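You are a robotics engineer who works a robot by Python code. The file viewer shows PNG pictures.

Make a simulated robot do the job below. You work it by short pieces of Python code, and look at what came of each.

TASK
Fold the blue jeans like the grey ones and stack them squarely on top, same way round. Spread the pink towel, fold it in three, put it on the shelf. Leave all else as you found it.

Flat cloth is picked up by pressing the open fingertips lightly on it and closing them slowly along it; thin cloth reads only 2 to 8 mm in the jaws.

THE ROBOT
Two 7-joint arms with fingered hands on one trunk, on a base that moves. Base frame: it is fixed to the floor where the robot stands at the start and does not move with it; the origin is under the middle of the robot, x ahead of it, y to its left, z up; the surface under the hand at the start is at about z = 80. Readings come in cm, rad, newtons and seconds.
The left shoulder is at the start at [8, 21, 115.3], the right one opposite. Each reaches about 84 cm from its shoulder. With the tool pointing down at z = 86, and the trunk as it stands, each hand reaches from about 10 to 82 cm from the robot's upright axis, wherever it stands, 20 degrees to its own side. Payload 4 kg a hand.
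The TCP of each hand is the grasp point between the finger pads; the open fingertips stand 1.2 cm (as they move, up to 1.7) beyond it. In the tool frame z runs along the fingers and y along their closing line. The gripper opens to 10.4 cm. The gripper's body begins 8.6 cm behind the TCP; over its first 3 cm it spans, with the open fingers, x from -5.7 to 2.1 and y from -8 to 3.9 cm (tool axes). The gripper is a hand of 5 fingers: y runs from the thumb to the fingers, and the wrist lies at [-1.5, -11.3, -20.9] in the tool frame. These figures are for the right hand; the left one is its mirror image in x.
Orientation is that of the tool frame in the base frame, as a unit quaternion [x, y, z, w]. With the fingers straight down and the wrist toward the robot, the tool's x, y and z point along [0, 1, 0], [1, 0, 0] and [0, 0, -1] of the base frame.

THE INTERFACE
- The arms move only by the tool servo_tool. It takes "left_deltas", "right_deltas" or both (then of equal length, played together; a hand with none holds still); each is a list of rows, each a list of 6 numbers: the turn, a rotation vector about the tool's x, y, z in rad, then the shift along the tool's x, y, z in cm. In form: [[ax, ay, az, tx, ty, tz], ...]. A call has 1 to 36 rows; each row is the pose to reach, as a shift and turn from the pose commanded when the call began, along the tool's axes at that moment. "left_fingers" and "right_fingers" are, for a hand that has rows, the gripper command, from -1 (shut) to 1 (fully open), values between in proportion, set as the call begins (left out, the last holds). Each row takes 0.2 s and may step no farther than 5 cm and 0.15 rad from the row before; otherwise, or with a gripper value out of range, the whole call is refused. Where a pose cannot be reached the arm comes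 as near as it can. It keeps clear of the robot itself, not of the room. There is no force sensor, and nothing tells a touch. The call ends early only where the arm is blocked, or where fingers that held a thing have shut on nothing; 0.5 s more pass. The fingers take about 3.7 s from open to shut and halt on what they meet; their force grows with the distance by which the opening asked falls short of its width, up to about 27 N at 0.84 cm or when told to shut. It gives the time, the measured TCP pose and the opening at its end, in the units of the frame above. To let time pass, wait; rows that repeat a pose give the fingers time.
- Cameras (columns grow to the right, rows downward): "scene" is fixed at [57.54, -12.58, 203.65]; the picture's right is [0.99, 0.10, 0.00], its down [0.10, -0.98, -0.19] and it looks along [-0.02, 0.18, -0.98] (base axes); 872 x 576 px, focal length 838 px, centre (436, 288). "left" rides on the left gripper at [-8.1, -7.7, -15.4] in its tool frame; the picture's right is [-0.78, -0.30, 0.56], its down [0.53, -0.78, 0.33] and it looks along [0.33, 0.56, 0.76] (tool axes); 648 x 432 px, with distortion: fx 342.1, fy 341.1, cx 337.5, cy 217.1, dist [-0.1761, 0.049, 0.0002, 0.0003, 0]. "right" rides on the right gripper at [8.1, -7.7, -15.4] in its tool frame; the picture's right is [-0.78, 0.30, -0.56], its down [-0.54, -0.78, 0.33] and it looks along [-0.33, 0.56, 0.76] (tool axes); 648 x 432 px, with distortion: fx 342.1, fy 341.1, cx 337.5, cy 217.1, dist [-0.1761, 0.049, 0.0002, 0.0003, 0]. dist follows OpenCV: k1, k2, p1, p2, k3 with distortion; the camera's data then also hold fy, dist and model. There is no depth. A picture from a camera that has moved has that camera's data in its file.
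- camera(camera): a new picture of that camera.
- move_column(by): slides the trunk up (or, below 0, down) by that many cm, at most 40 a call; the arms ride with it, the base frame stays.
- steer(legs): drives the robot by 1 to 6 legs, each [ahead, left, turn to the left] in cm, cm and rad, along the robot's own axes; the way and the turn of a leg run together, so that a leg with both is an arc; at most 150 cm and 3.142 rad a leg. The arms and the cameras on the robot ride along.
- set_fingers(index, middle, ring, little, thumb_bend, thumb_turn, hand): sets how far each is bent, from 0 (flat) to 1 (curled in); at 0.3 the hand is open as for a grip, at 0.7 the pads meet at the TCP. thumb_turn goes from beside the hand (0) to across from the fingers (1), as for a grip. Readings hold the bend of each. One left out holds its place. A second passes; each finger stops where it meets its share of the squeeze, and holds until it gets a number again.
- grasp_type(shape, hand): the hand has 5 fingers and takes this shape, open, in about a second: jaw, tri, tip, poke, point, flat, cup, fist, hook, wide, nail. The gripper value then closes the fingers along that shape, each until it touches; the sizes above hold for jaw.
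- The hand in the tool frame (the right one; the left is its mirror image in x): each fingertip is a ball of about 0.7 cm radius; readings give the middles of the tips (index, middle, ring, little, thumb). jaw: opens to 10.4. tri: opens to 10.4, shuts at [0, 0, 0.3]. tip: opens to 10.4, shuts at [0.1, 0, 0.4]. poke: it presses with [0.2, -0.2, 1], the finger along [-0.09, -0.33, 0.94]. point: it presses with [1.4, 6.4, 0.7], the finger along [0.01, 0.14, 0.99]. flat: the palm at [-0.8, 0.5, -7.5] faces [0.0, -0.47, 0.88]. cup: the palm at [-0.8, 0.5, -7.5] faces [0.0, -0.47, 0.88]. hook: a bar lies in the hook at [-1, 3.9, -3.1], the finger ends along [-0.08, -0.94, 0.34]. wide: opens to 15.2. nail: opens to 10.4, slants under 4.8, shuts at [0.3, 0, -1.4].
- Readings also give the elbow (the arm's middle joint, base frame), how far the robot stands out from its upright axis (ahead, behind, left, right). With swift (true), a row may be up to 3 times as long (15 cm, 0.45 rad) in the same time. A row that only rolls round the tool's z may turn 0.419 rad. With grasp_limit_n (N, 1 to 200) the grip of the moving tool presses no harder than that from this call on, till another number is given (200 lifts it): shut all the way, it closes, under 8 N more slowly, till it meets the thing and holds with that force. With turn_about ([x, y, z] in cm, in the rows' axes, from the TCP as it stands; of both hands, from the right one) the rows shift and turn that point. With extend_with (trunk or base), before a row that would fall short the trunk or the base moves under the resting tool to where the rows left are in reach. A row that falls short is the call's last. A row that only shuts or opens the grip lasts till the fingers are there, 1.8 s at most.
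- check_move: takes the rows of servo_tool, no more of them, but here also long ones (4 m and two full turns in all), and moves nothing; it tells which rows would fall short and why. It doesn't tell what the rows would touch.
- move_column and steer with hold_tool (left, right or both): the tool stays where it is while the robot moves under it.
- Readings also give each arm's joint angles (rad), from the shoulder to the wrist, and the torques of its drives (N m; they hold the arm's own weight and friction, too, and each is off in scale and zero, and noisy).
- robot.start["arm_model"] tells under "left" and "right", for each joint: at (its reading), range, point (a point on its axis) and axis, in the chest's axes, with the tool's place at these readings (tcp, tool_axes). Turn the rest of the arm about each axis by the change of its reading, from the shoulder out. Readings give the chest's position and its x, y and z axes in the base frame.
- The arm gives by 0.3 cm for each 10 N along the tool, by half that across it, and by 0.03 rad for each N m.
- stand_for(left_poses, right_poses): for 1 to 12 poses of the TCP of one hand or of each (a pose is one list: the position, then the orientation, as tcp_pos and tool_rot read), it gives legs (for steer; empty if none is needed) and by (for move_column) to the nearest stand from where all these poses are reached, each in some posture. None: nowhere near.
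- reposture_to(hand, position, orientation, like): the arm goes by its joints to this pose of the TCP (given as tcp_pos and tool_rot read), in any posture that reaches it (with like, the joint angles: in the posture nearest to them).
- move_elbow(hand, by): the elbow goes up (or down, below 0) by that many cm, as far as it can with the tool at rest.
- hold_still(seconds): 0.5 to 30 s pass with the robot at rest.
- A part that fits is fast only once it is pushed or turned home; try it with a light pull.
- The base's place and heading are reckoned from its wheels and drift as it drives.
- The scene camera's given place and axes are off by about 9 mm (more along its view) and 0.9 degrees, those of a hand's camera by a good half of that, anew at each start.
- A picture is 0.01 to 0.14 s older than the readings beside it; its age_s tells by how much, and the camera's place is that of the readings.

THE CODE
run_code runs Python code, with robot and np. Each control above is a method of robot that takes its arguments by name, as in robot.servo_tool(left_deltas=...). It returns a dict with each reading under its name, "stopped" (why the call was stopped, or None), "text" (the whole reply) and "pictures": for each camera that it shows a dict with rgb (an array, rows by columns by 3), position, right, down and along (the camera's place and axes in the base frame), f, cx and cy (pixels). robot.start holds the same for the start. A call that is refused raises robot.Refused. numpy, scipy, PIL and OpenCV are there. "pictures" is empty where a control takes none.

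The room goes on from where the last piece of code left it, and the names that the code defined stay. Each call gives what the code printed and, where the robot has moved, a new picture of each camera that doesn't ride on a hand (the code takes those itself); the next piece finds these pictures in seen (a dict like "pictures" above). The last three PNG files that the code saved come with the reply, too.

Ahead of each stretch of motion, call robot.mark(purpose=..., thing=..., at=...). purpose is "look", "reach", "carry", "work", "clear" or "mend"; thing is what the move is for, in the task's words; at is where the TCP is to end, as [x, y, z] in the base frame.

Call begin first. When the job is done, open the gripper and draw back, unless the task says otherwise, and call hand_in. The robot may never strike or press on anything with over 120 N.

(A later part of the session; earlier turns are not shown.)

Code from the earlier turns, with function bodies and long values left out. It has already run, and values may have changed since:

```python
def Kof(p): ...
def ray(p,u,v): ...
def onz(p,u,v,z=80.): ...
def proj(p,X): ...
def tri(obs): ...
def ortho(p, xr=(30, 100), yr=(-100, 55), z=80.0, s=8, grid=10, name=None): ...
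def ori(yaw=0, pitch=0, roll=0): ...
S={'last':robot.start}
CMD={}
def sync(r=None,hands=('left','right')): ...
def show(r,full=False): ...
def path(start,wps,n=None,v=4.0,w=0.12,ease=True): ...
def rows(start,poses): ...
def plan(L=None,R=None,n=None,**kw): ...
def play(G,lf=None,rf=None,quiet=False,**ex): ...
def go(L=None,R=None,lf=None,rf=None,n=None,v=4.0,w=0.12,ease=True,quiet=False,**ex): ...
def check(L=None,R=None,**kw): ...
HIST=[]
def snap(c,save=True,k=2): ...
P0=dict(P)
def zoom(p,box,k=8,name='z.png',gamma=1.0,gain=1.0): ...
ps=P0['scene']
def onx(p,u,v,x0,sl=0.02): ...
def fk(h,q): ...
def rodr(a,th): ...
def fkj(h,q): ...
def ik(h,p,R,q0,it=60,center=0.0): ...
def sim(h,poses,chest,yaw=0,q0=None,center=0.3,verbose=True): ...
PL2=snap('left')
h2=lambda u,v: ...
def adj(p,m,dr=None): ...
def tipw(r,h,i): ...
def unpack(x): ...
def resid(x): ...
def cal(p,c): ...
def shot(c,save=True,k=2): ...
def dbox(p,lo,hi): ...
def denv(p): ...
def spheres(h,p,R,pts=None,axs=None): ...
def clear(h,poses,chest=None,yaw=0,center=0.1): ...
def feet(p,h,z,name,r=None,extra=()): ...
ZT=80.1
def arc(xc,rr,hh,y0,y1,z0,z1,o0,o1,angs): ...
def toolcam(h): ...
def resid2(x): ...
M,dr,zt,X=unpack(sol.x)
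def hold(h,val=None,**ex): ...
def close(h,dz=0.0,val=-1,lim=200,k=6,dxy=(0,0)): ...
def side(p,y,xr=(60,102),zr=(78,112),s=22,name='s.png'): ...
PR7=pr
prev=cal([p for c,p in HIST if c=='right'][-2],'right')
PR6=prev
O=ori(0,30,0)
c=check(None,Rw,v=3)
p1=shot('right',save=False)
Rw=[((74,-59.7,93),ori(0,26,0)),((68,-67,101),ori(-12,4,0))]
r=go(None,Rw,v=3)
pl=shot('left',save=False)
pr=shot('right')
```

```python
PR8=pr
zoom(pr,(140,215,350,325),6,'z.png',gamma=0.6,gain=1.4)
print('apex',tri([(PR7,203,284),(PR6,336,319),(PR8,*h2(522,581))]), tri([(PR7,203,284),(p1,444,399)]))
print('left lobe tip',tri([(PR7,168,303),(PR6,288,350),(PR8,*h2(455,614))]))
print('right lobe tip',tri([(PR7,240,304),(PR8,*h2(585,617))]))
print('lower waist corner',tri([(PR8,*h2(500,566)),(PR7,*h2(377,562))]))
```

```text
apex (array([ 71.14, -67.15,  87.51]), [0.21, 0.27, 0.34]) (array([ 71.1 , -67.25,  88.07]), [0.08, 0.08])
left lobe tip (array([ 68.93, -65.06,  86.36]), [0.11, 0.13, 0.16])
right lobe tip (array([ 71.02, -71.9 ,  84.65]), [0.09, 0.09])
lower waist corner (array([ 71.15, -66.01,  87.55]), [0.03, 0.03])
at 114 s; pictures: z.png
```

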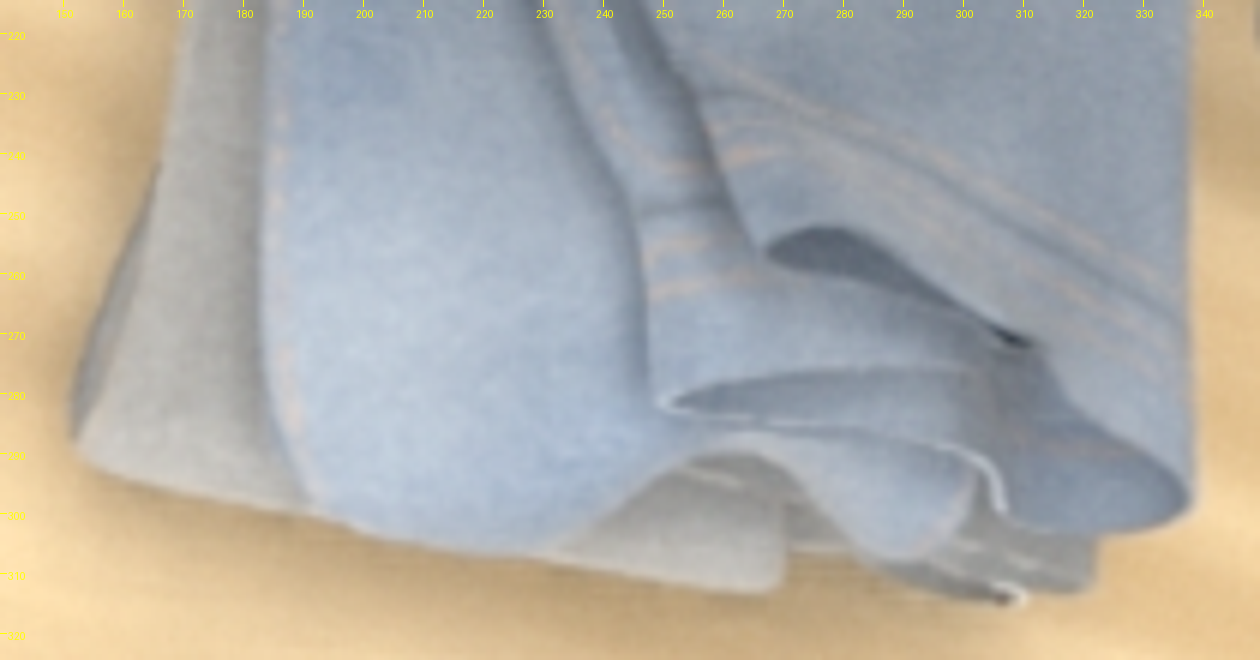

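```python
def tcp_for(h,i,pt,O): return np.array(pt,float)-O.apply(S['last'][h+'_fingertips'][i])
robot.mark(purpose='mend',thing='blue jeans',at=[75.2,-62.8,89.5])
O=ori(0,45,0)
Rw=[(tcp_for('right',4,(66.5,-67.6,89),O),O),(tcp_for('right',4,(69.3,-67.6,86.2),O),O),(tcp_for('right',4,(72,-67.6,85.9),O),O)]
c=check(None,Rw,v=2.5); clear('right',plan(None,Rw)['right'])
if 'every row' in c['text']:
    r=go(None,Rw,v=2.5); print([tipw(r,'right',i).round(2) for i in (0,1,4)])
    p1=shot('right',save=False); zoom(p1,(130,130,500,432),3,'z.png',gamma=0.7,gain=1.3)
    r=go(None,[(tcp_for('right',4,(72,-63.2,85.9),O),O)],v=0.9); print([tipw(r,'right',i).round(2) for i in (0,1,4)])
    pl=shot('left',save=False); pr=shot('right'); side(pl,-60)
```

```text
9 rows: every row is in reach
right fingertips at the last pose, as now bent (base frame): [[78.6, -67.0, 92.6], [78.6, -68.7, 92.6], [78.3, -70.3, 92.9], [77.3, -71.9, 93.9], [71.8, -67.6, 86.0]]
right ik err 0.0 marg 0.41 {'table': (4.3, 'elbow', 7)}
t 116.6 stopped None base [15.41, -21.16, -0.005] chest [15.78, -21.02, 115.36] out [64.0, 27.0, 54.0, 53.0]
  left [64.84, 1.95, 98.09] w 2.7 elbow [37.8, 26.4, 114.5] q [1.018, 1.55, -1.445, 1.335, 2.206, -1.422, -1.229]
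  right [75.02, -67.6, 89.59] w 7.83 elbow [53.2, -43.9, 112.7] q [0.112, 1.447, 2.133, 1.381, -0.079, -1.473, -2.133]
  err right [-0.11 -0.02  0.08] 0.006
[array([ 78.59, -67.02,  92.63]), array([ 78.65, -68.66,  92.53]), array([ 71.9 , -67.51,  86.12])]
t 118.1 stopped None base [15.42, -21.16, -0.005] chest [15.76, -21.01, 115.6] out [64.0, 27.0, 54.0, 48.0]
  left [64.83, 1.96, 98.08] w 2.7 elbow [37.8, 26.4, 114.6] q [1.019, 1.545, -1.447, 1.337, 2.203, -1.419, -1.232]
  right [74.94, -63.31, 89.48] w 7.73 elbow [53.2, -40.2, 113.4] q [-0.016, 1.459, 2.175, 1.494, -0.021, -1.473, -2.171]
  err right [-0.17 -0.03  0.1 ] 0.005
[array([ 78.51, -62.72,  92.52]), array([ 78.57, -64.35,  92.43]), array([ 71.82, -63.24,  86.01])]
at 118 s; pictures: scene, z.png, right.png, s.png
```

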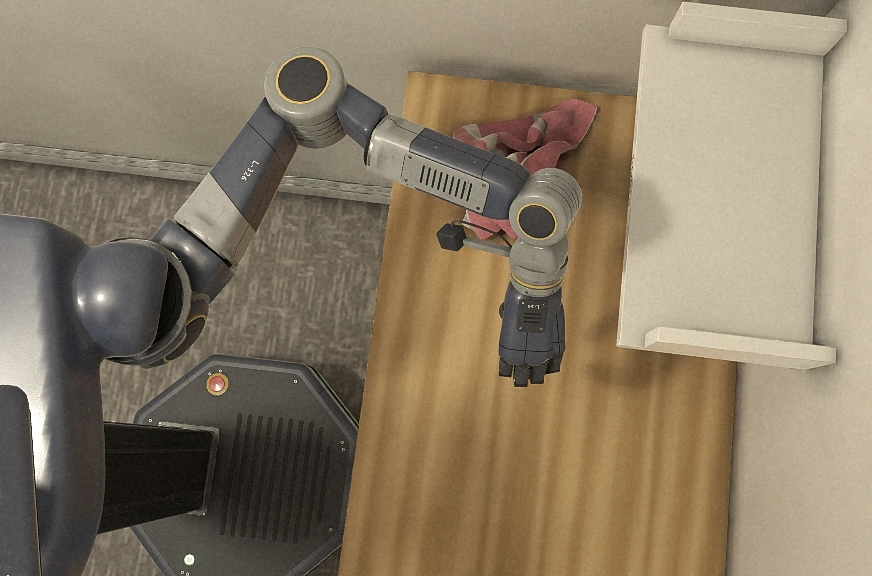

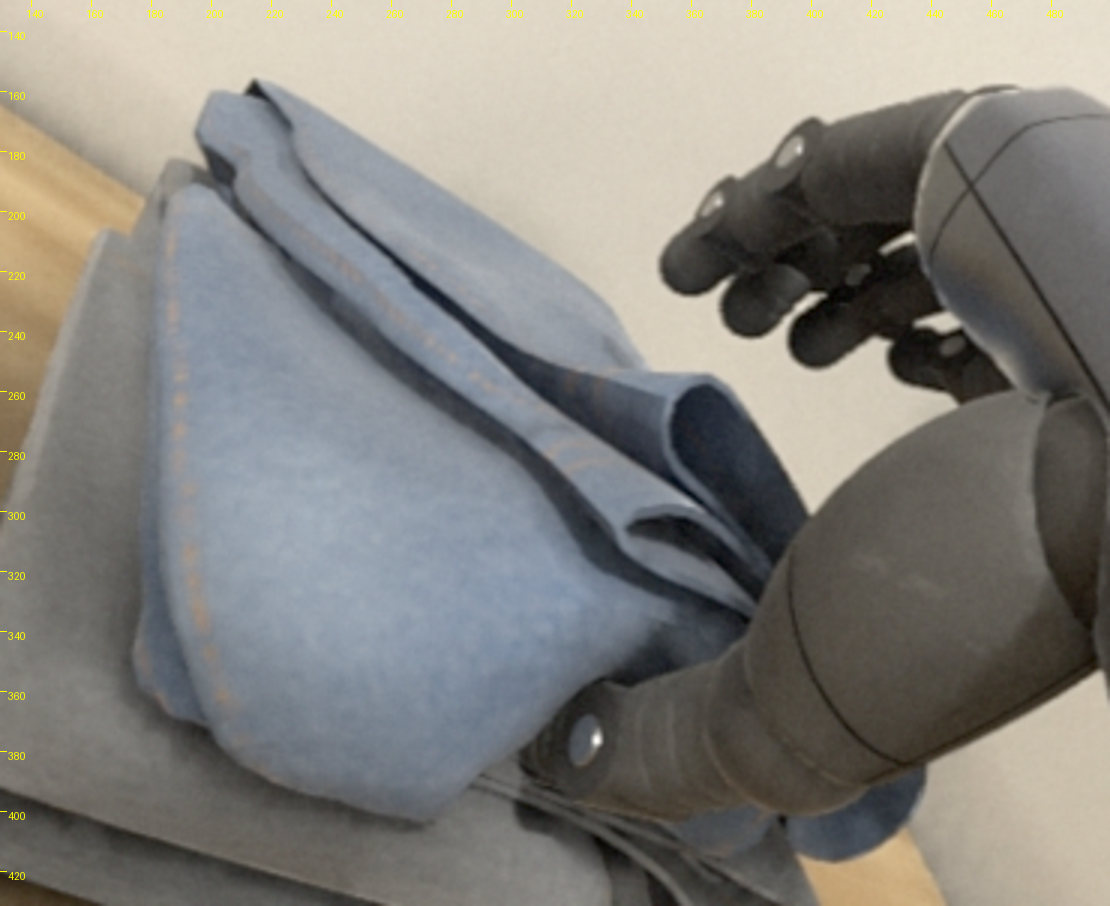

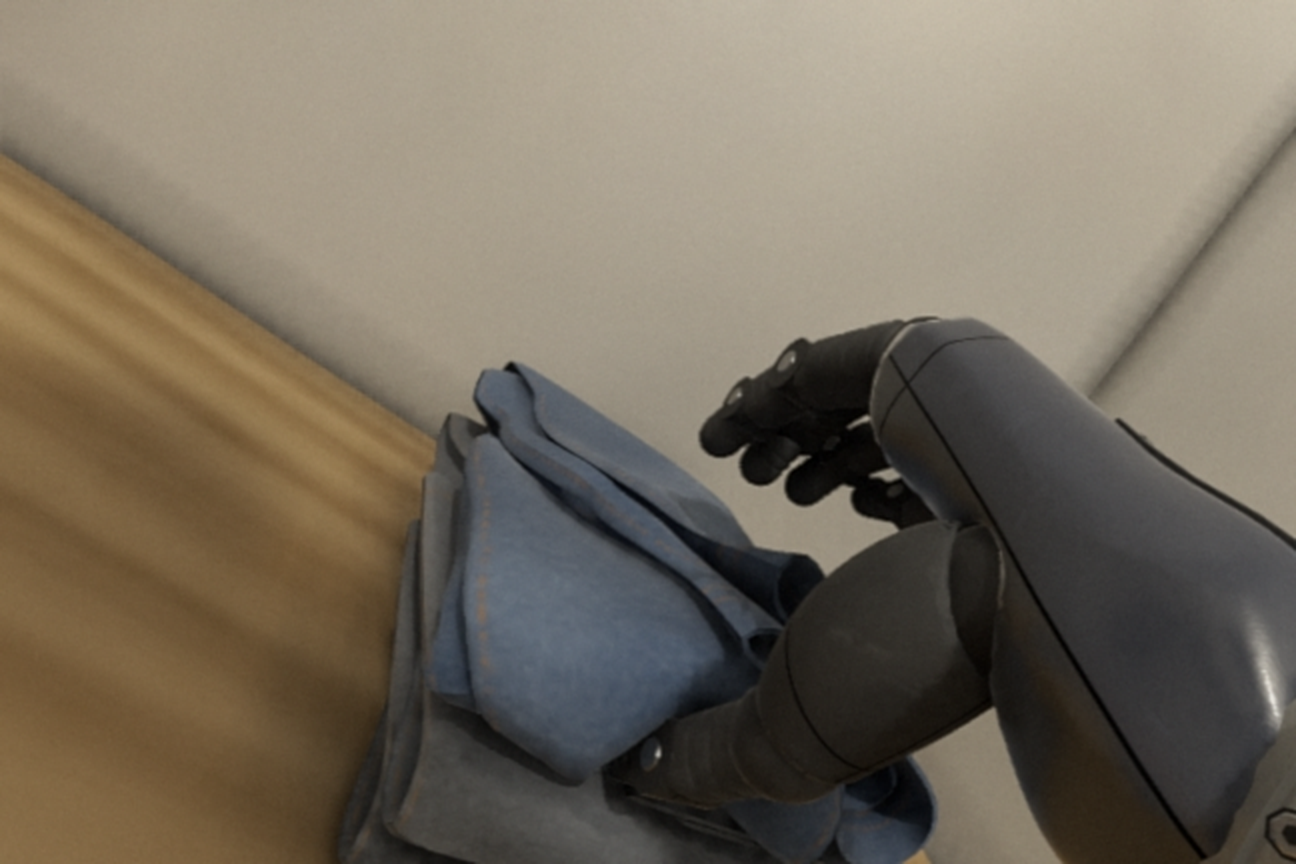

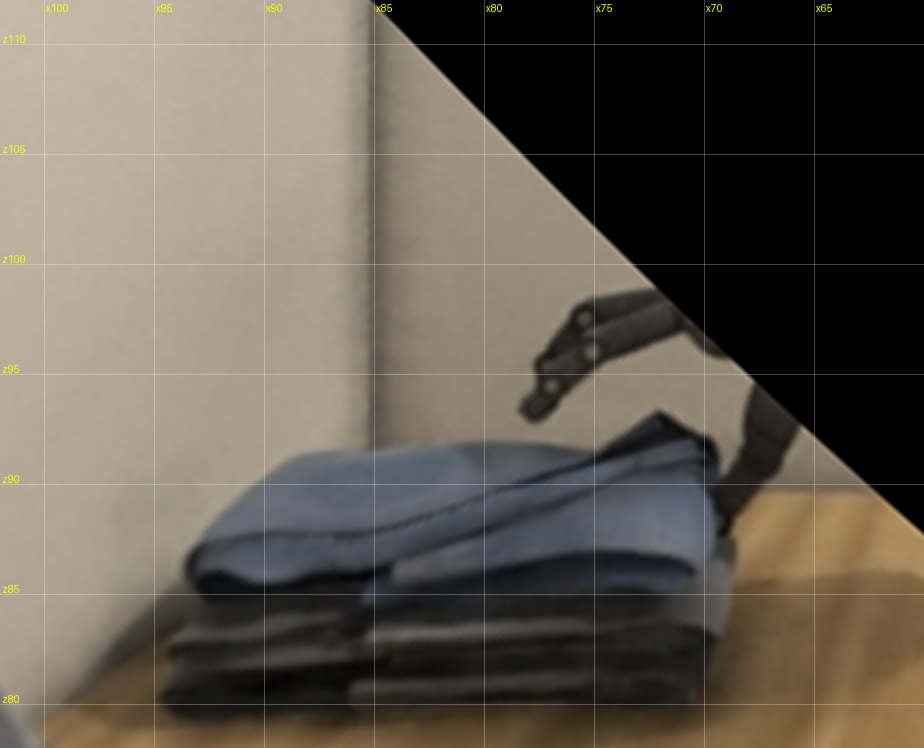

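```python
robot.mark(purpose='clear',thing='blue jeans',at=[68,-67,101])
Rw=[(tcp_for('right',4,(68,-63.5,87),O),O),((69,-65,95),ori(-4,28,0)),((68,-67,101),ori(-12,4,0))]
r=go(None,Rw,v=3); pl=shot('left',save=False); pr=shot('right'); side(pl,-60)
ortho(pr,(60,102),(-85,-45),z=86,s=20,grid=5,name='o2.png')
```

```text
t 120.2 stopped None base [15.41, -21.16, -0.005] chest [15.79, -21.0, 115.4] out [60.0, 27.0, 54.0, 52.0]
  left [64.84, 1.96, 98.07] w 2.7 elbow [37.8, 26.4, 114.5] q [1.019, 1.548, -1.445, 1.337, 2.204, -1.421, -1.229]
  right [67.87, -67.07, 101.05] w 7.83 elbow [51.8, -36.0, 122.9] q [-0.148, 1.822, 1.614, 1.56, -1.133, -1.299, -1.311]
  err right [-0.13 -0.07  0.05] 0.0
at 120 s; pictures: scene, right.png, s.png, o2.png
```

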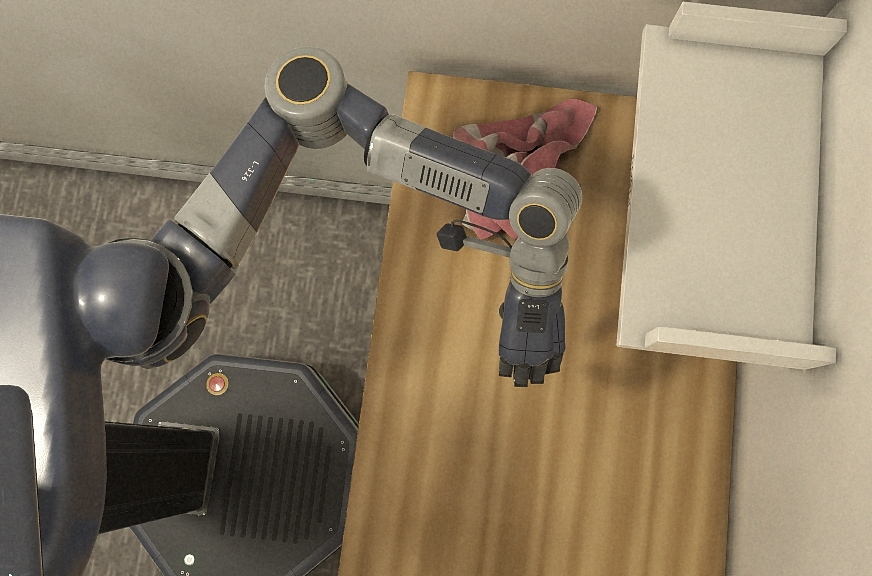

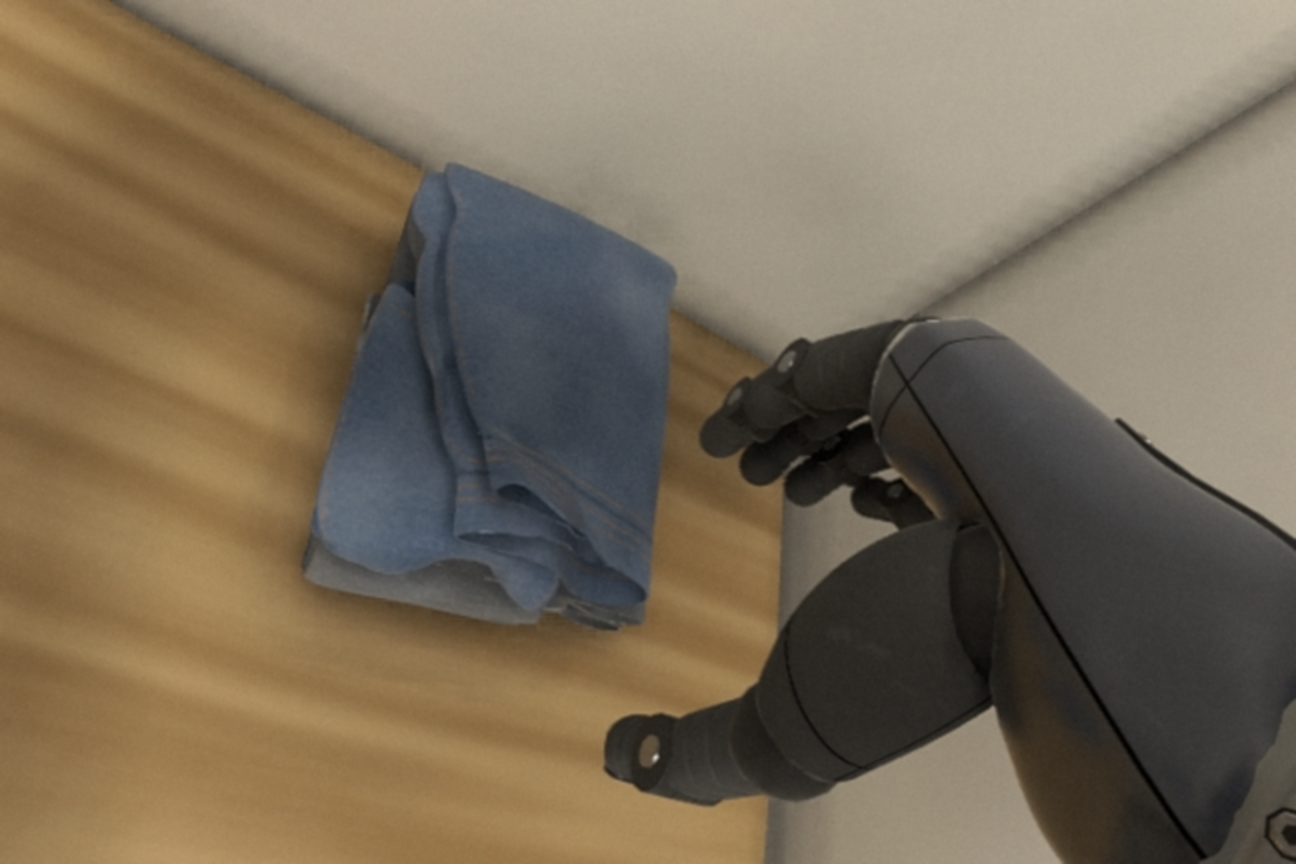

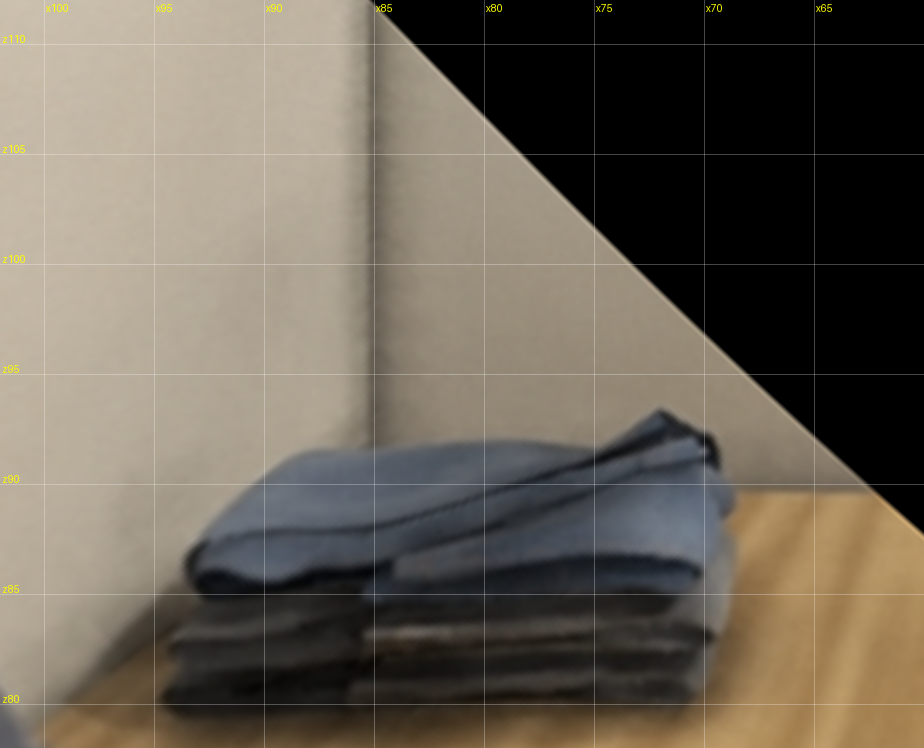

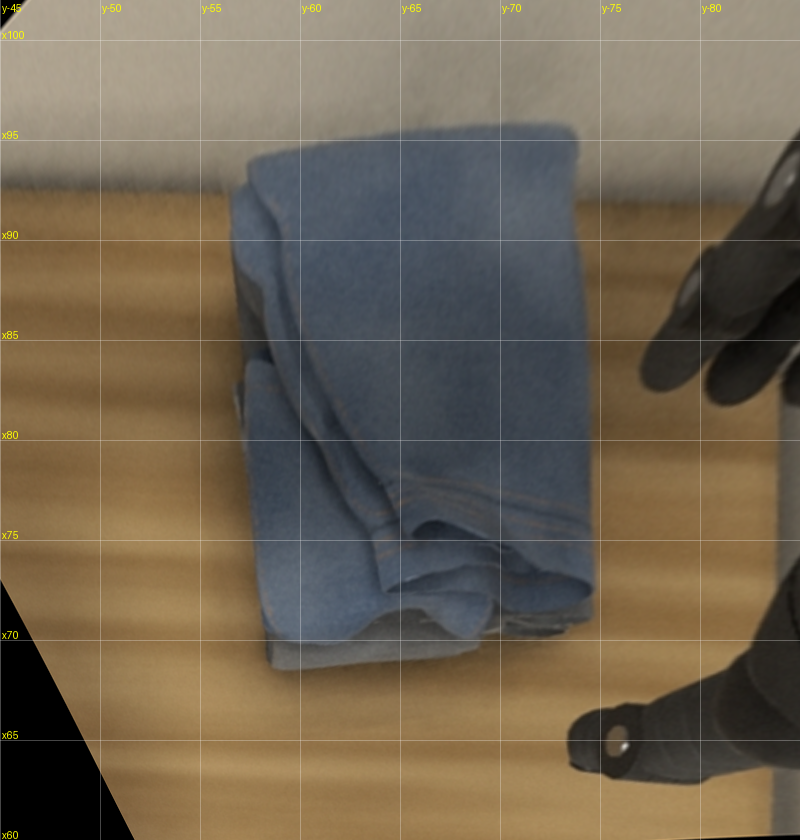

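```python
robot.mark(purpose='mend',thing='blue jeans',at=[69.6,-64.7,88.4])
O=ori(0,0,0)
Rw=[(tcp_for('right',1,(74.4,-65.9,94),O),O),(tcp_for('right',1,(74.4,-65.9,88.4),O),O)]
c=check(None,Rw,v=2.2)
if 'every row' in c['text']:
    r=go(None,Rw,v=2.2); print([tipw(r,'right',i).round(2) for i in (0,1,4)])
    if r['right_tcp_pos'][2]-CMD['right'][0][2]<0.25:
        r=go(None,[(CMD['right'][0]+[0,0,-0.8],O)],n=2); print([tipw(r,'right',i).round(2) for i in (0,1,4)])
    pl=shot('left',save=False); pr=shot('right'); side(pl,-60)
```

```text
6 rows: every row is in reach
right fingertips at the last pose, as now bent (base frame): [[74.3, -64.3, 88.6], [74.3, -66.0, 88.6], [74.3, -67.6, 89.0], [74.3, -69.1, 90.4], [64.9, -64.9, 88.6]]
t 121.8 stopped None base [15.42, -21.16, -0.005] chest [15.74, -20.96, 114.99] out [62.0, 27.0, 54.0, 50.0]
  left [64.81, 2.0, 98.11] w 2.7 elbow [37.8, 26.4, 114.3] q [1.018, 1.555, -1.438, 1.335, 2.21, -1.426, -1.225]
  right [69.63, -64.87, 89.05] w 7.79 elbow [53.0, -37.6, 116.9] q [-0.094, 1.618, 1.806, 1.436, -0.977, -1.246, -1.525]
  err right [-0.12 -0.03  0.18] 0.007
[array([ 74.18, -64.28,  88.68]), array([ 74.22, -65.96,  88.67]), array([ 64.97, -64.8 ,  88.76])]
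t 122.7 stopped None base [15.41, -21.16, -0.005] chest [15.67, -20.91, 114.99] out [62.0, 27.0, 54.0, 50.0]
  left [64.78, 2.04, 98.09] w 2.7 elbow [37.9, 26.3, 114.3] q [1.016, 1.555, -1.44, 1.333, 2.21, -1.426, -1.225]
  right [69.75, -64.86, 88.59] w 7.77 elbow [53.0, -37.6, 116.5] q [-0.093, 1.606, 1.815, 1.435, -0.953, -1.237, -1.538]
  err right [ 0.   -0.02  0.52] 0.017
[array([ 74.44, -64.3 ,  88.33]), array([ 74.48, -66.  ,  88.24]), array([ 65.1 , -64.78,  88.25])]
at 123 s; pictures: scene, right.png, s.png
```

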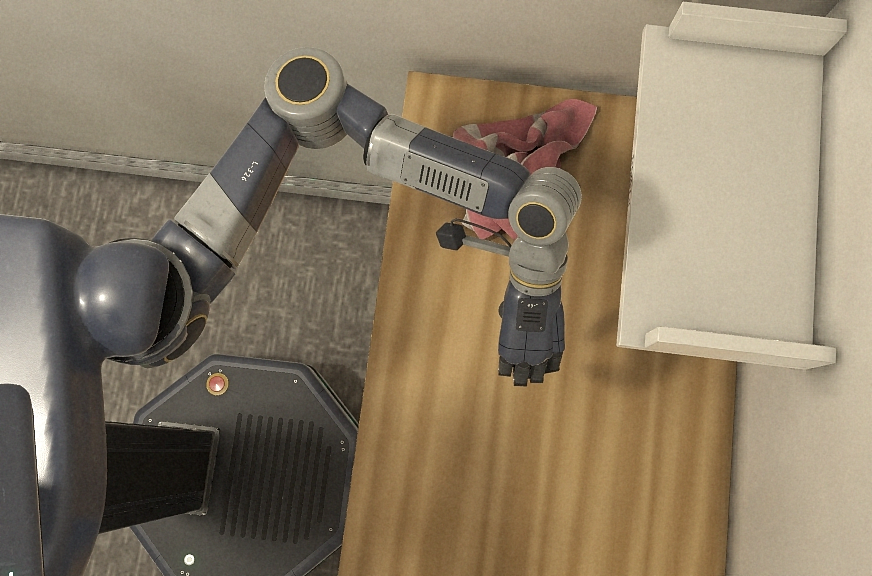

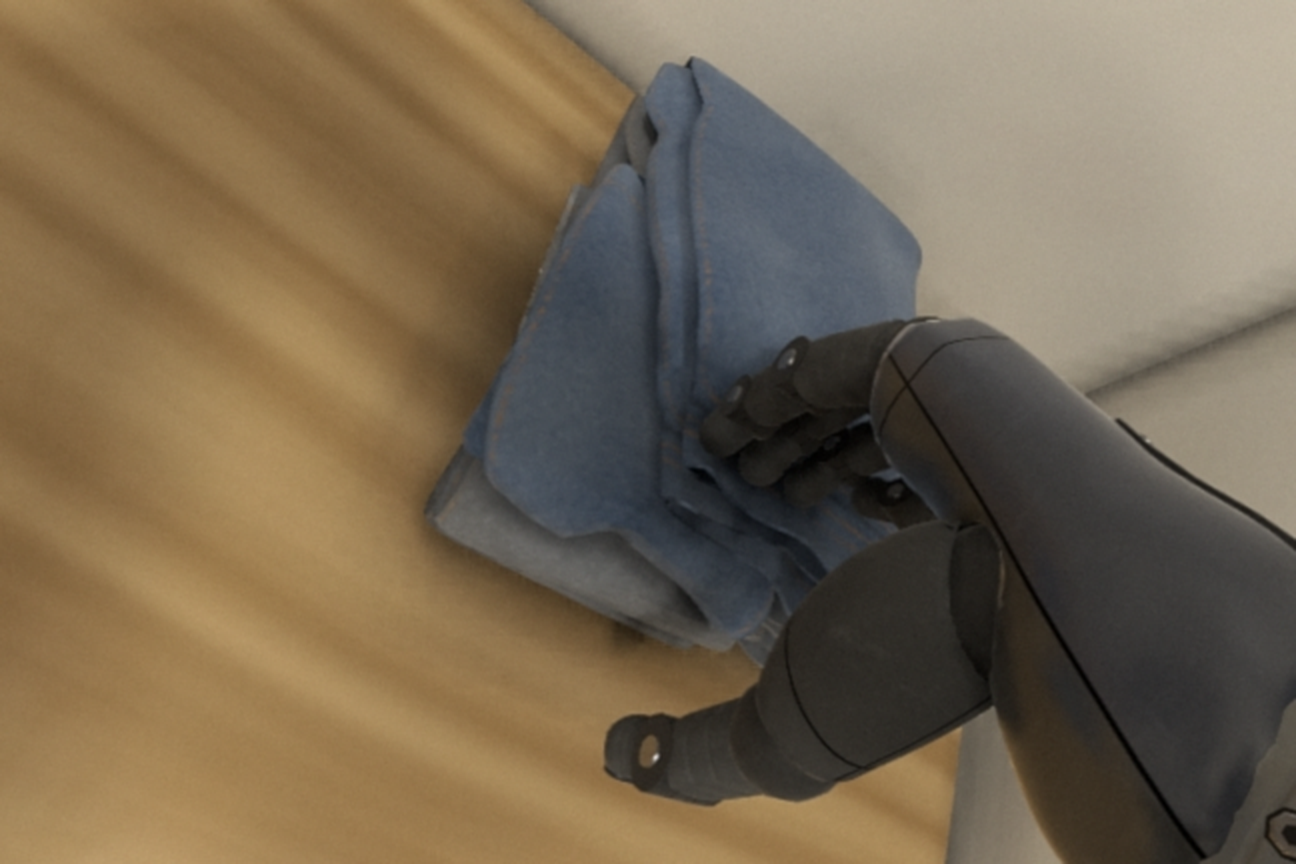

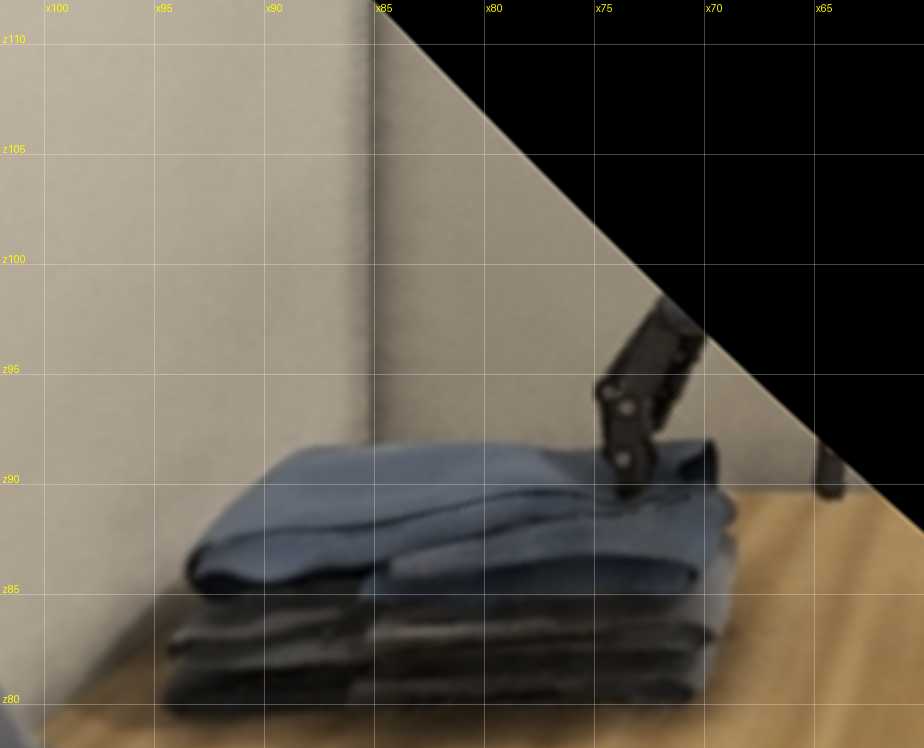

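```python
robot.mark(purpose='clear',thing='blue jeans',at=[66,-64,101])
r=go(None,[((69.5,-64.8,94),O),((66,-64,101),ori(-8,2,0))],v=3.5); pl=shot('left',save=False); pr=shot('right',save=False); side(pl,-60)
ortho(pr,(60,102),(-85,-45),z=87,s=20,grid=5,name='o2.png')
zoom(ps,(440,85,615,255),7,'z.png',gamma=0.75,gain=1.25)
```

```text
t 124.6 stopped None base [15.41, -21.16, -0.005] chest [15.8, -21.0, 115.32] out [58.0, 27.0, 54.0, 49.0]
  left [64.85, 1.96, 98.07] w 2.7 elbow [37.8, 26.4, 114.4] q [1.018, 1.55, -1.443, 1.335, 2.206, -1.422, -1.229]
  right [65.82, -64.04, 101.08] w 7.77 elbow [51.1, -33.9, 123.4] q [-0.225, 1.841, 1.587, 1.658, -1.171, -1.365, -1.379]
  err right [-0.18 -0.04  0.08] 0.003
at 125 s; pictures: scene, s.png, o2.png, z.png
```

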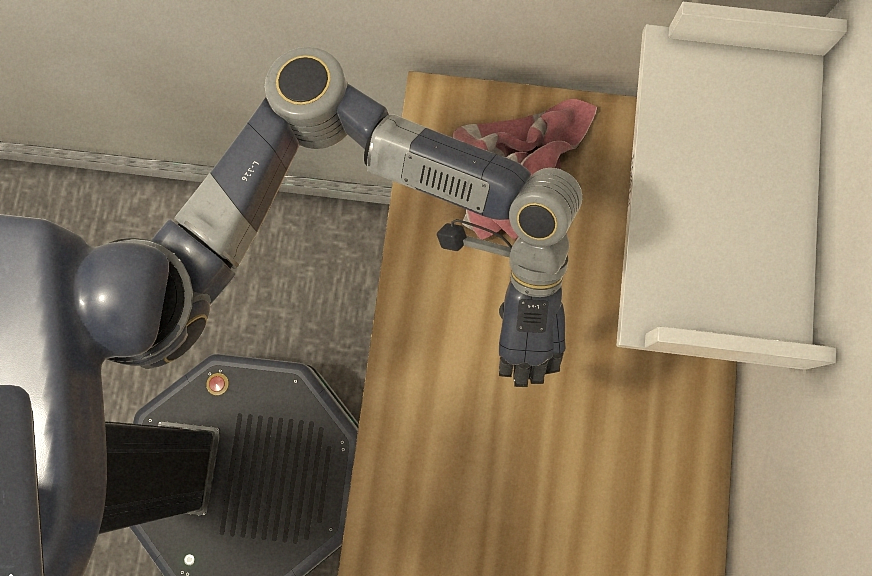

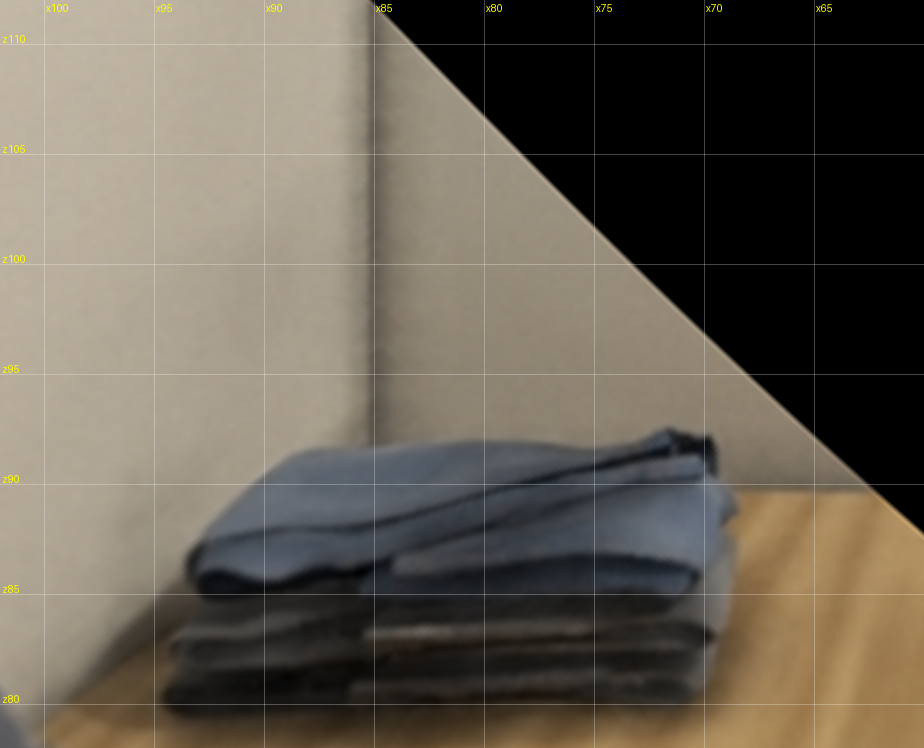

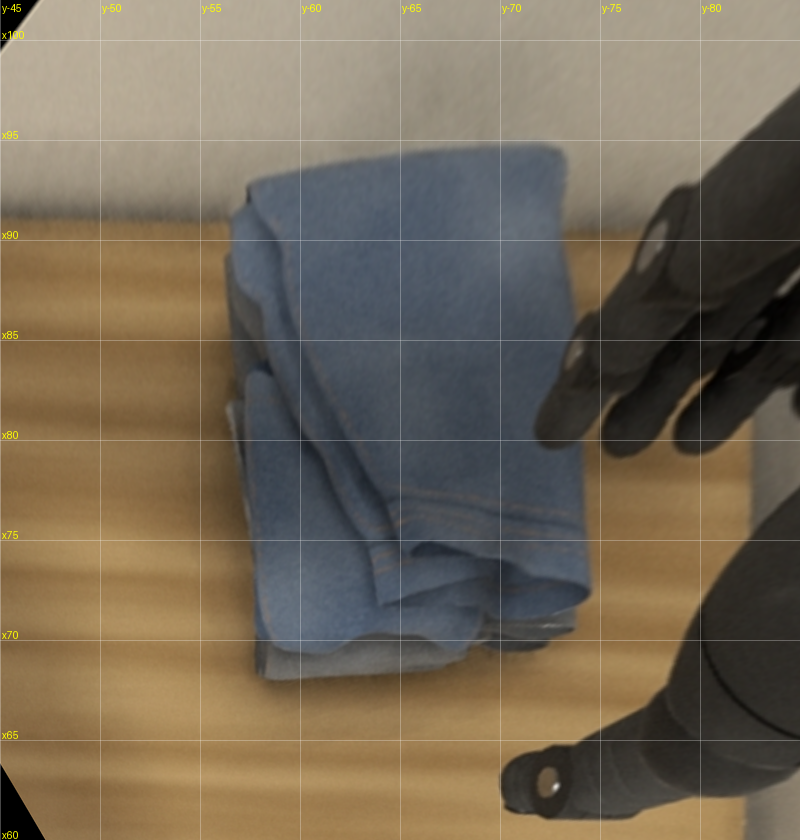

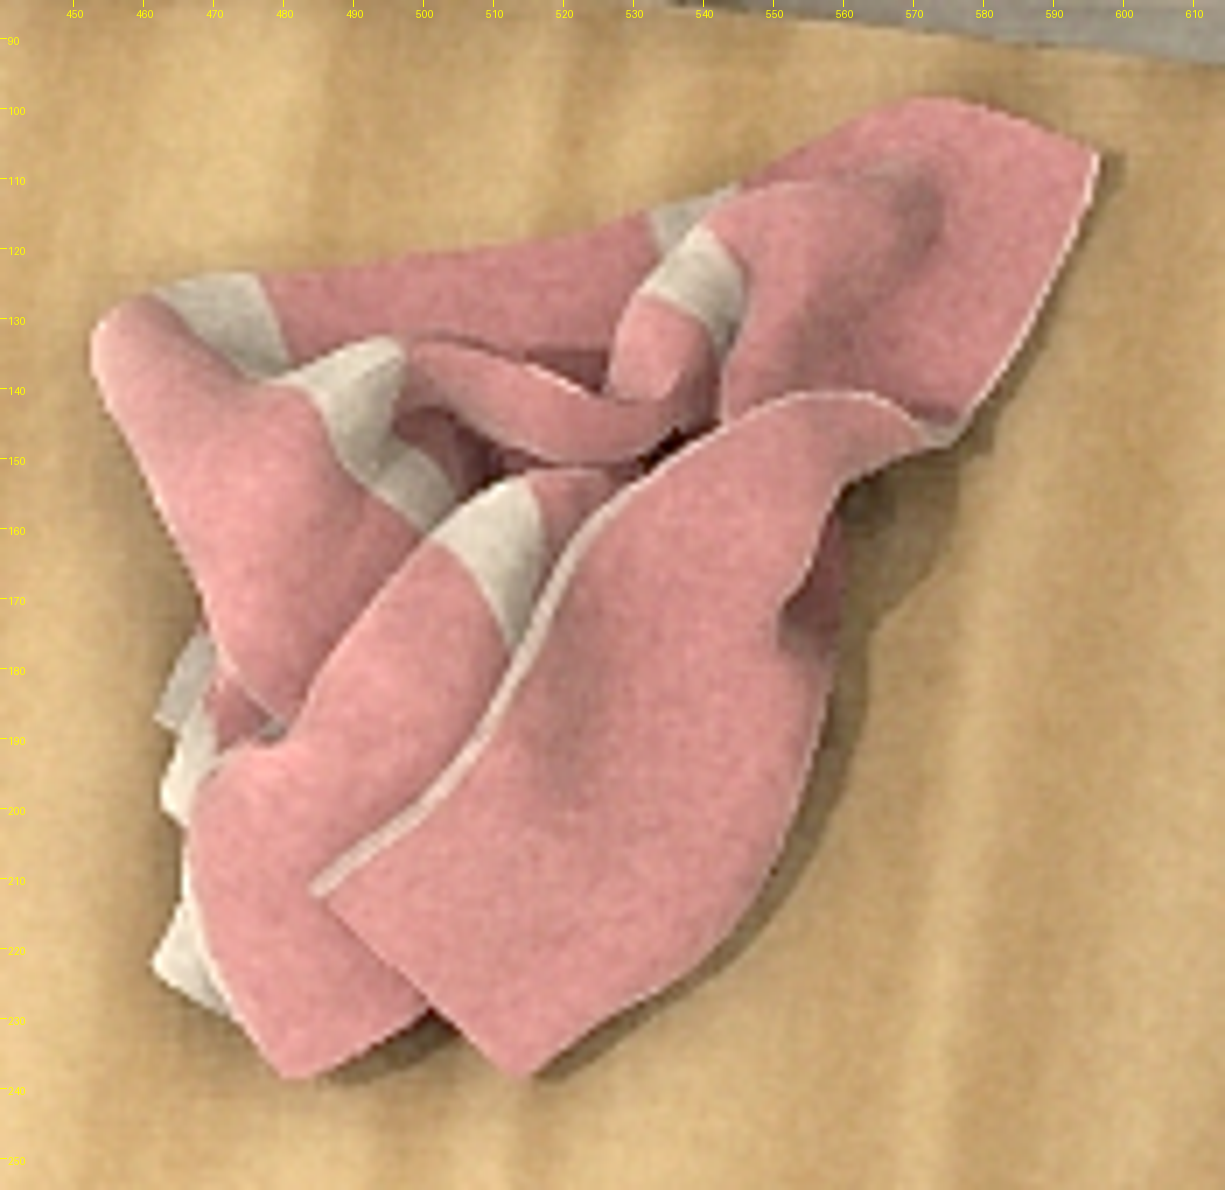

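```python
cs=cal(ps,'scene'); cl0=adj(P0['left'],M['left']); cl2=cal(PL2,'left')
zoom(P0['left'],(300,95,510,260),6,'z.png',gamma=0.75,gain=1.25)
Ls=[p for c,p in HIST if c=='left']; 
pw=[cal(p,'left') for p in Ls if abs(p['position'][0]-56)<3 and abs(p['position'][1]-2)<3]
print(len(pw),[p['position'].round(1) for p in pw])
zoom(pw[0],(160,325,350,432),6,'z2.png',gamma=0.75,gain=1.25)
print('C1',tri([(cs,596.5,106.5),(cl0,312.5,156.5)]))
print('C2',tri([(cs,484,212),(cl0,467,129)]))
print('fold corner',tri([(cs,514,238.5),(cl0,473,110),(cl2,*h2(757,613))]))
print('edge mid',tri([(cs,573,148),(cl0,350,141)]))
```

```text
2 [array([ 55.9,   1.9, 107.4]), array([ 55.9,   2. , 107.4])]
C1 (array([76.09, 43.49, 81.31]), [0.11, 0.11])
C2 (array([59.91, 23.22, 85.88]), [0.08, 0.08])
fold corner (array([64.92, 20.69, 81.63]), [0.16, 0.15, 0.03])
edge mid (array([72.86, 36.3 , 82.  ]), [0.19, 0.19])
at 125 s; pictures: z.png, z2.png
```

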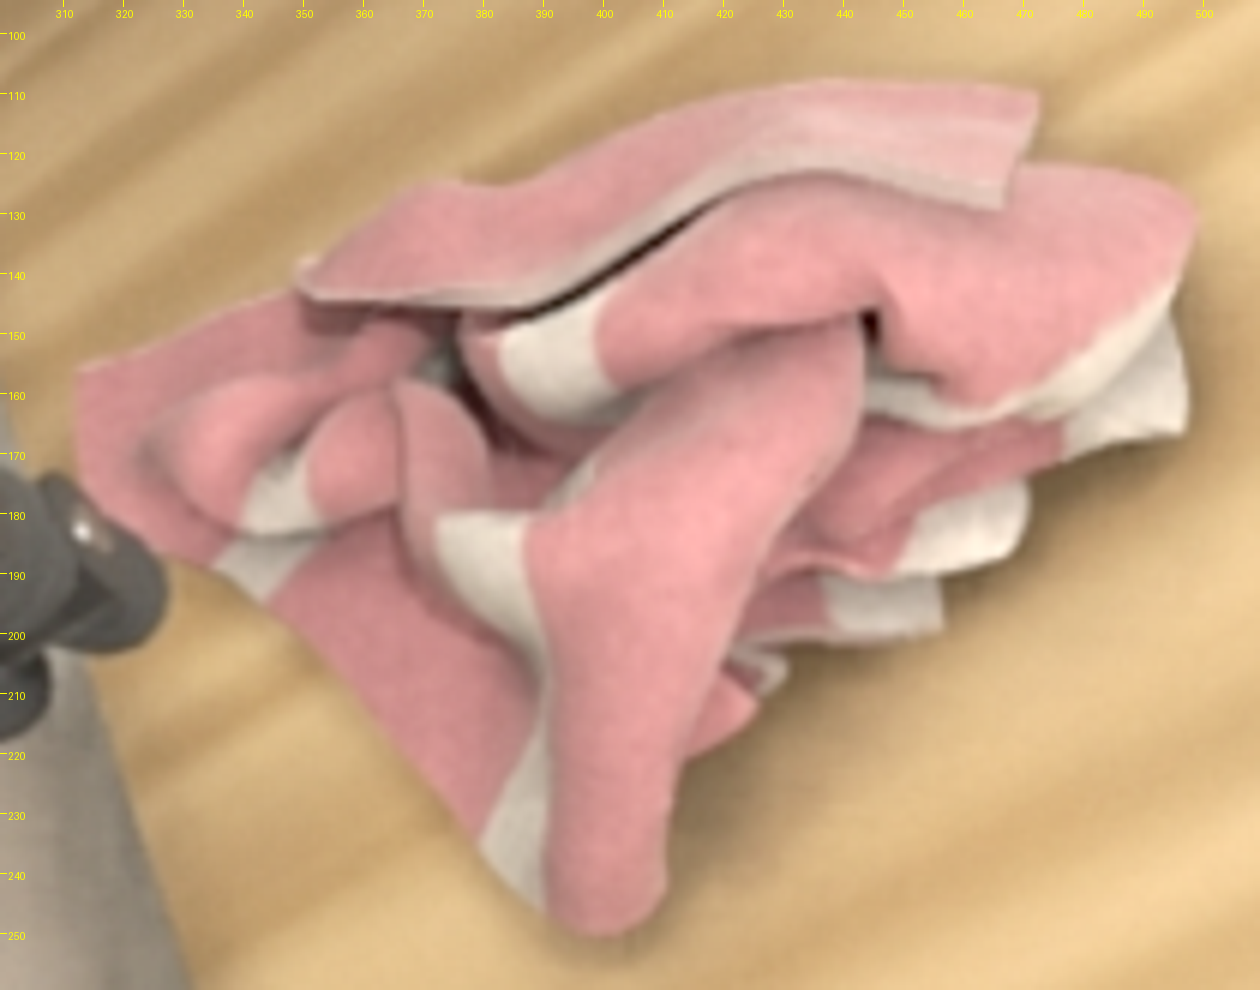

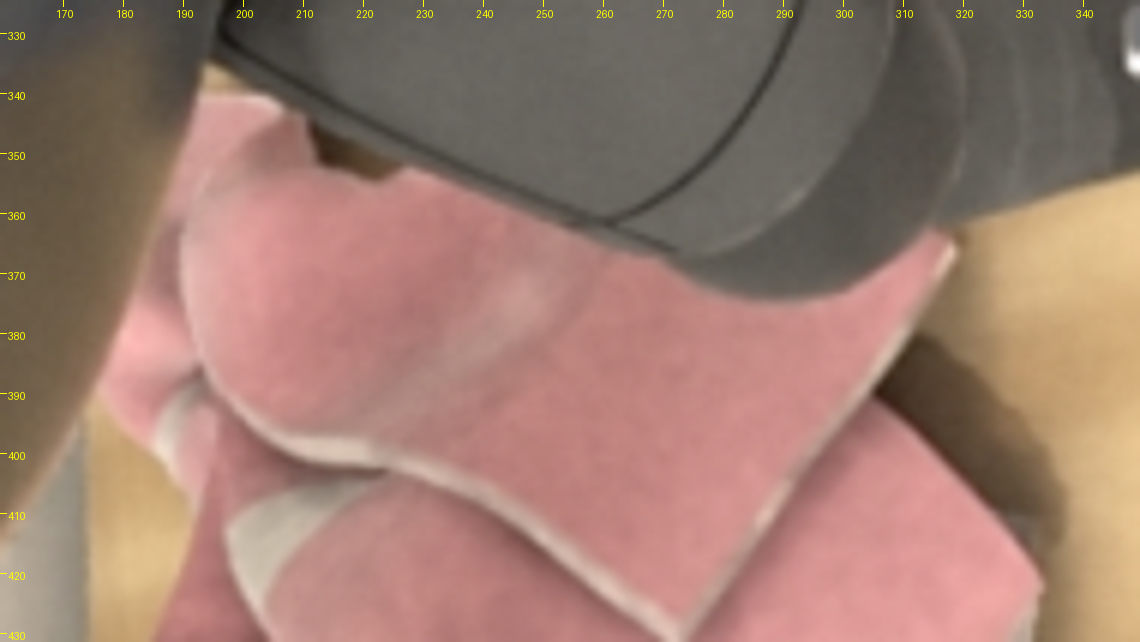

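```python
print('wall/table edge',[onz(cs,u,v,ZT).round(1) for u,v in ((480,79),(560,88),(630,95))])
print([onz(cs,u,v,81).round(1) for u,v in ((596.5,106.5),(585,131),(577,146),(572,99),(555,106),(571,115))])
OL=ori(3,0,28)
Lw=[((63,14,98),ori(-30,3,10)),((67,33,93),ori(0,0,24)),((74.2,41.2,85.5),OL)]
Rw=[((60,-45,103),ori(25,5,0)),((58,-25,103),ori(55,15,0))]
G=plan(Lw,Rw); clear('left',G['left']); clear('right',G['right']); c=check(Lw,Rw); check(Lw+[((74.2,41.4,81.2),OL)],None)
```

```text
wall/table edge [array([57.4, 47. , 80.1]), array([70.3, 46.7, 80.1]), array([81.5, 46.6, 80.1])]
[array([76.1, 43.8, 81. ]), array([74.6, 39.5, 81. ]), array([73.6, 36.9, 81. ]), array([72.2, 44.6, 81. ]), array([69.6, 43.2, 81. ]), array([72.2, 41.9, 81. ])]
left ik err 0.0 marg 0.45 {'shelf': (5.0, 'palm', 17), 'wallL': (2.6, 'fing', 18), 'table': (7.6, 'fing', 18)}
right ik err 0.0 marg 0.25 {}
19 rows: every row is in reach
left fingertips at the last pose, as now bent (base frame): [[76.1, 40.9, 84.9], [76.0, 42.4, 85.7], [76.0, 43.7, 86.8], [76.1, 44.4, 88.6], [71.9, 41.2, 85.3]]
right fingertips at the last pose, as now bent (base frame): [[60.0, -20.9, 103.9], [61.4, -21.8, 103.9], [62.6, -22.8, 104.3], [63.7, -24.0, 105.6], [55.3, -28.7, 101.5]]
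21 rows: every row is in reach
left fingertips at the last pose, as now bent (base frame): [[76.1, 41.1, 80.6], [76.0, 42.6, 81.4], [76.0, 43.9, 82.5], [76.1, 44.6, 84.3], [71.9, 41.4, 81.0]]
at 125 s; pictures: scene
```

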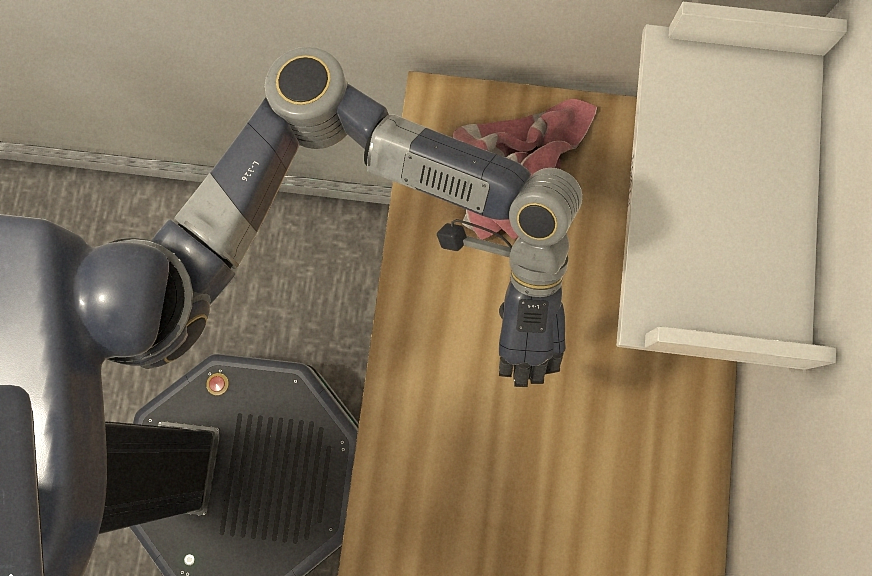

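```python
OL=ori(3,0,26)
Lw=[((63,14,98),ori(-30,3,10)),((67,33,93),ori(0,0,23)),((74.3,41.2,85),OL)]
robot.mark(purpose='reach',thing='pink towel',at=[74.3,41.3,81.3])
r=go(Lw,Rw,lf=-0.35,rf=0.0); print([tipw(r,'left',i).round(2) for i in range(5)])
pl=shot('left'); feet(pl,'left',80.8,'left.png'); pr=shot('right')
```

```text
t 129.5 stopped None base [15.42, -21.16, -0.005] chest [15.73, -20.82, 115.3] out [64.0, 27.0, 67.0, 29.0]
  left [74.11, 41.22, 84.99] w 3.38 elbow [34.5, 27.8, 113.2] q [1.14, 1.48, -1.854, 0.897, 1.251, -0.597, -0.075]
  right [57.84, -25.05, 103.01] w 5.11 elbow [33.7, -14.0, 117.9] q [-1.157, 1.669, 1.41, 2.091, -0.831, -1.897, -1.716]
  err left [-0.19  0.02 -0.01] 0.005
  err right [-0.16 -0.05  0.01] 0.003
[array([76.52, 41.  , 84.45]), array([76.56, 42.5 , 85.1 ]), array([76.51, 43.77, 86.15]), array([76.55, 44.52, 87.88]), array([71.63, 41.32, 84.77])]
at 130 s; pictures: scene, left.png, right.png
```

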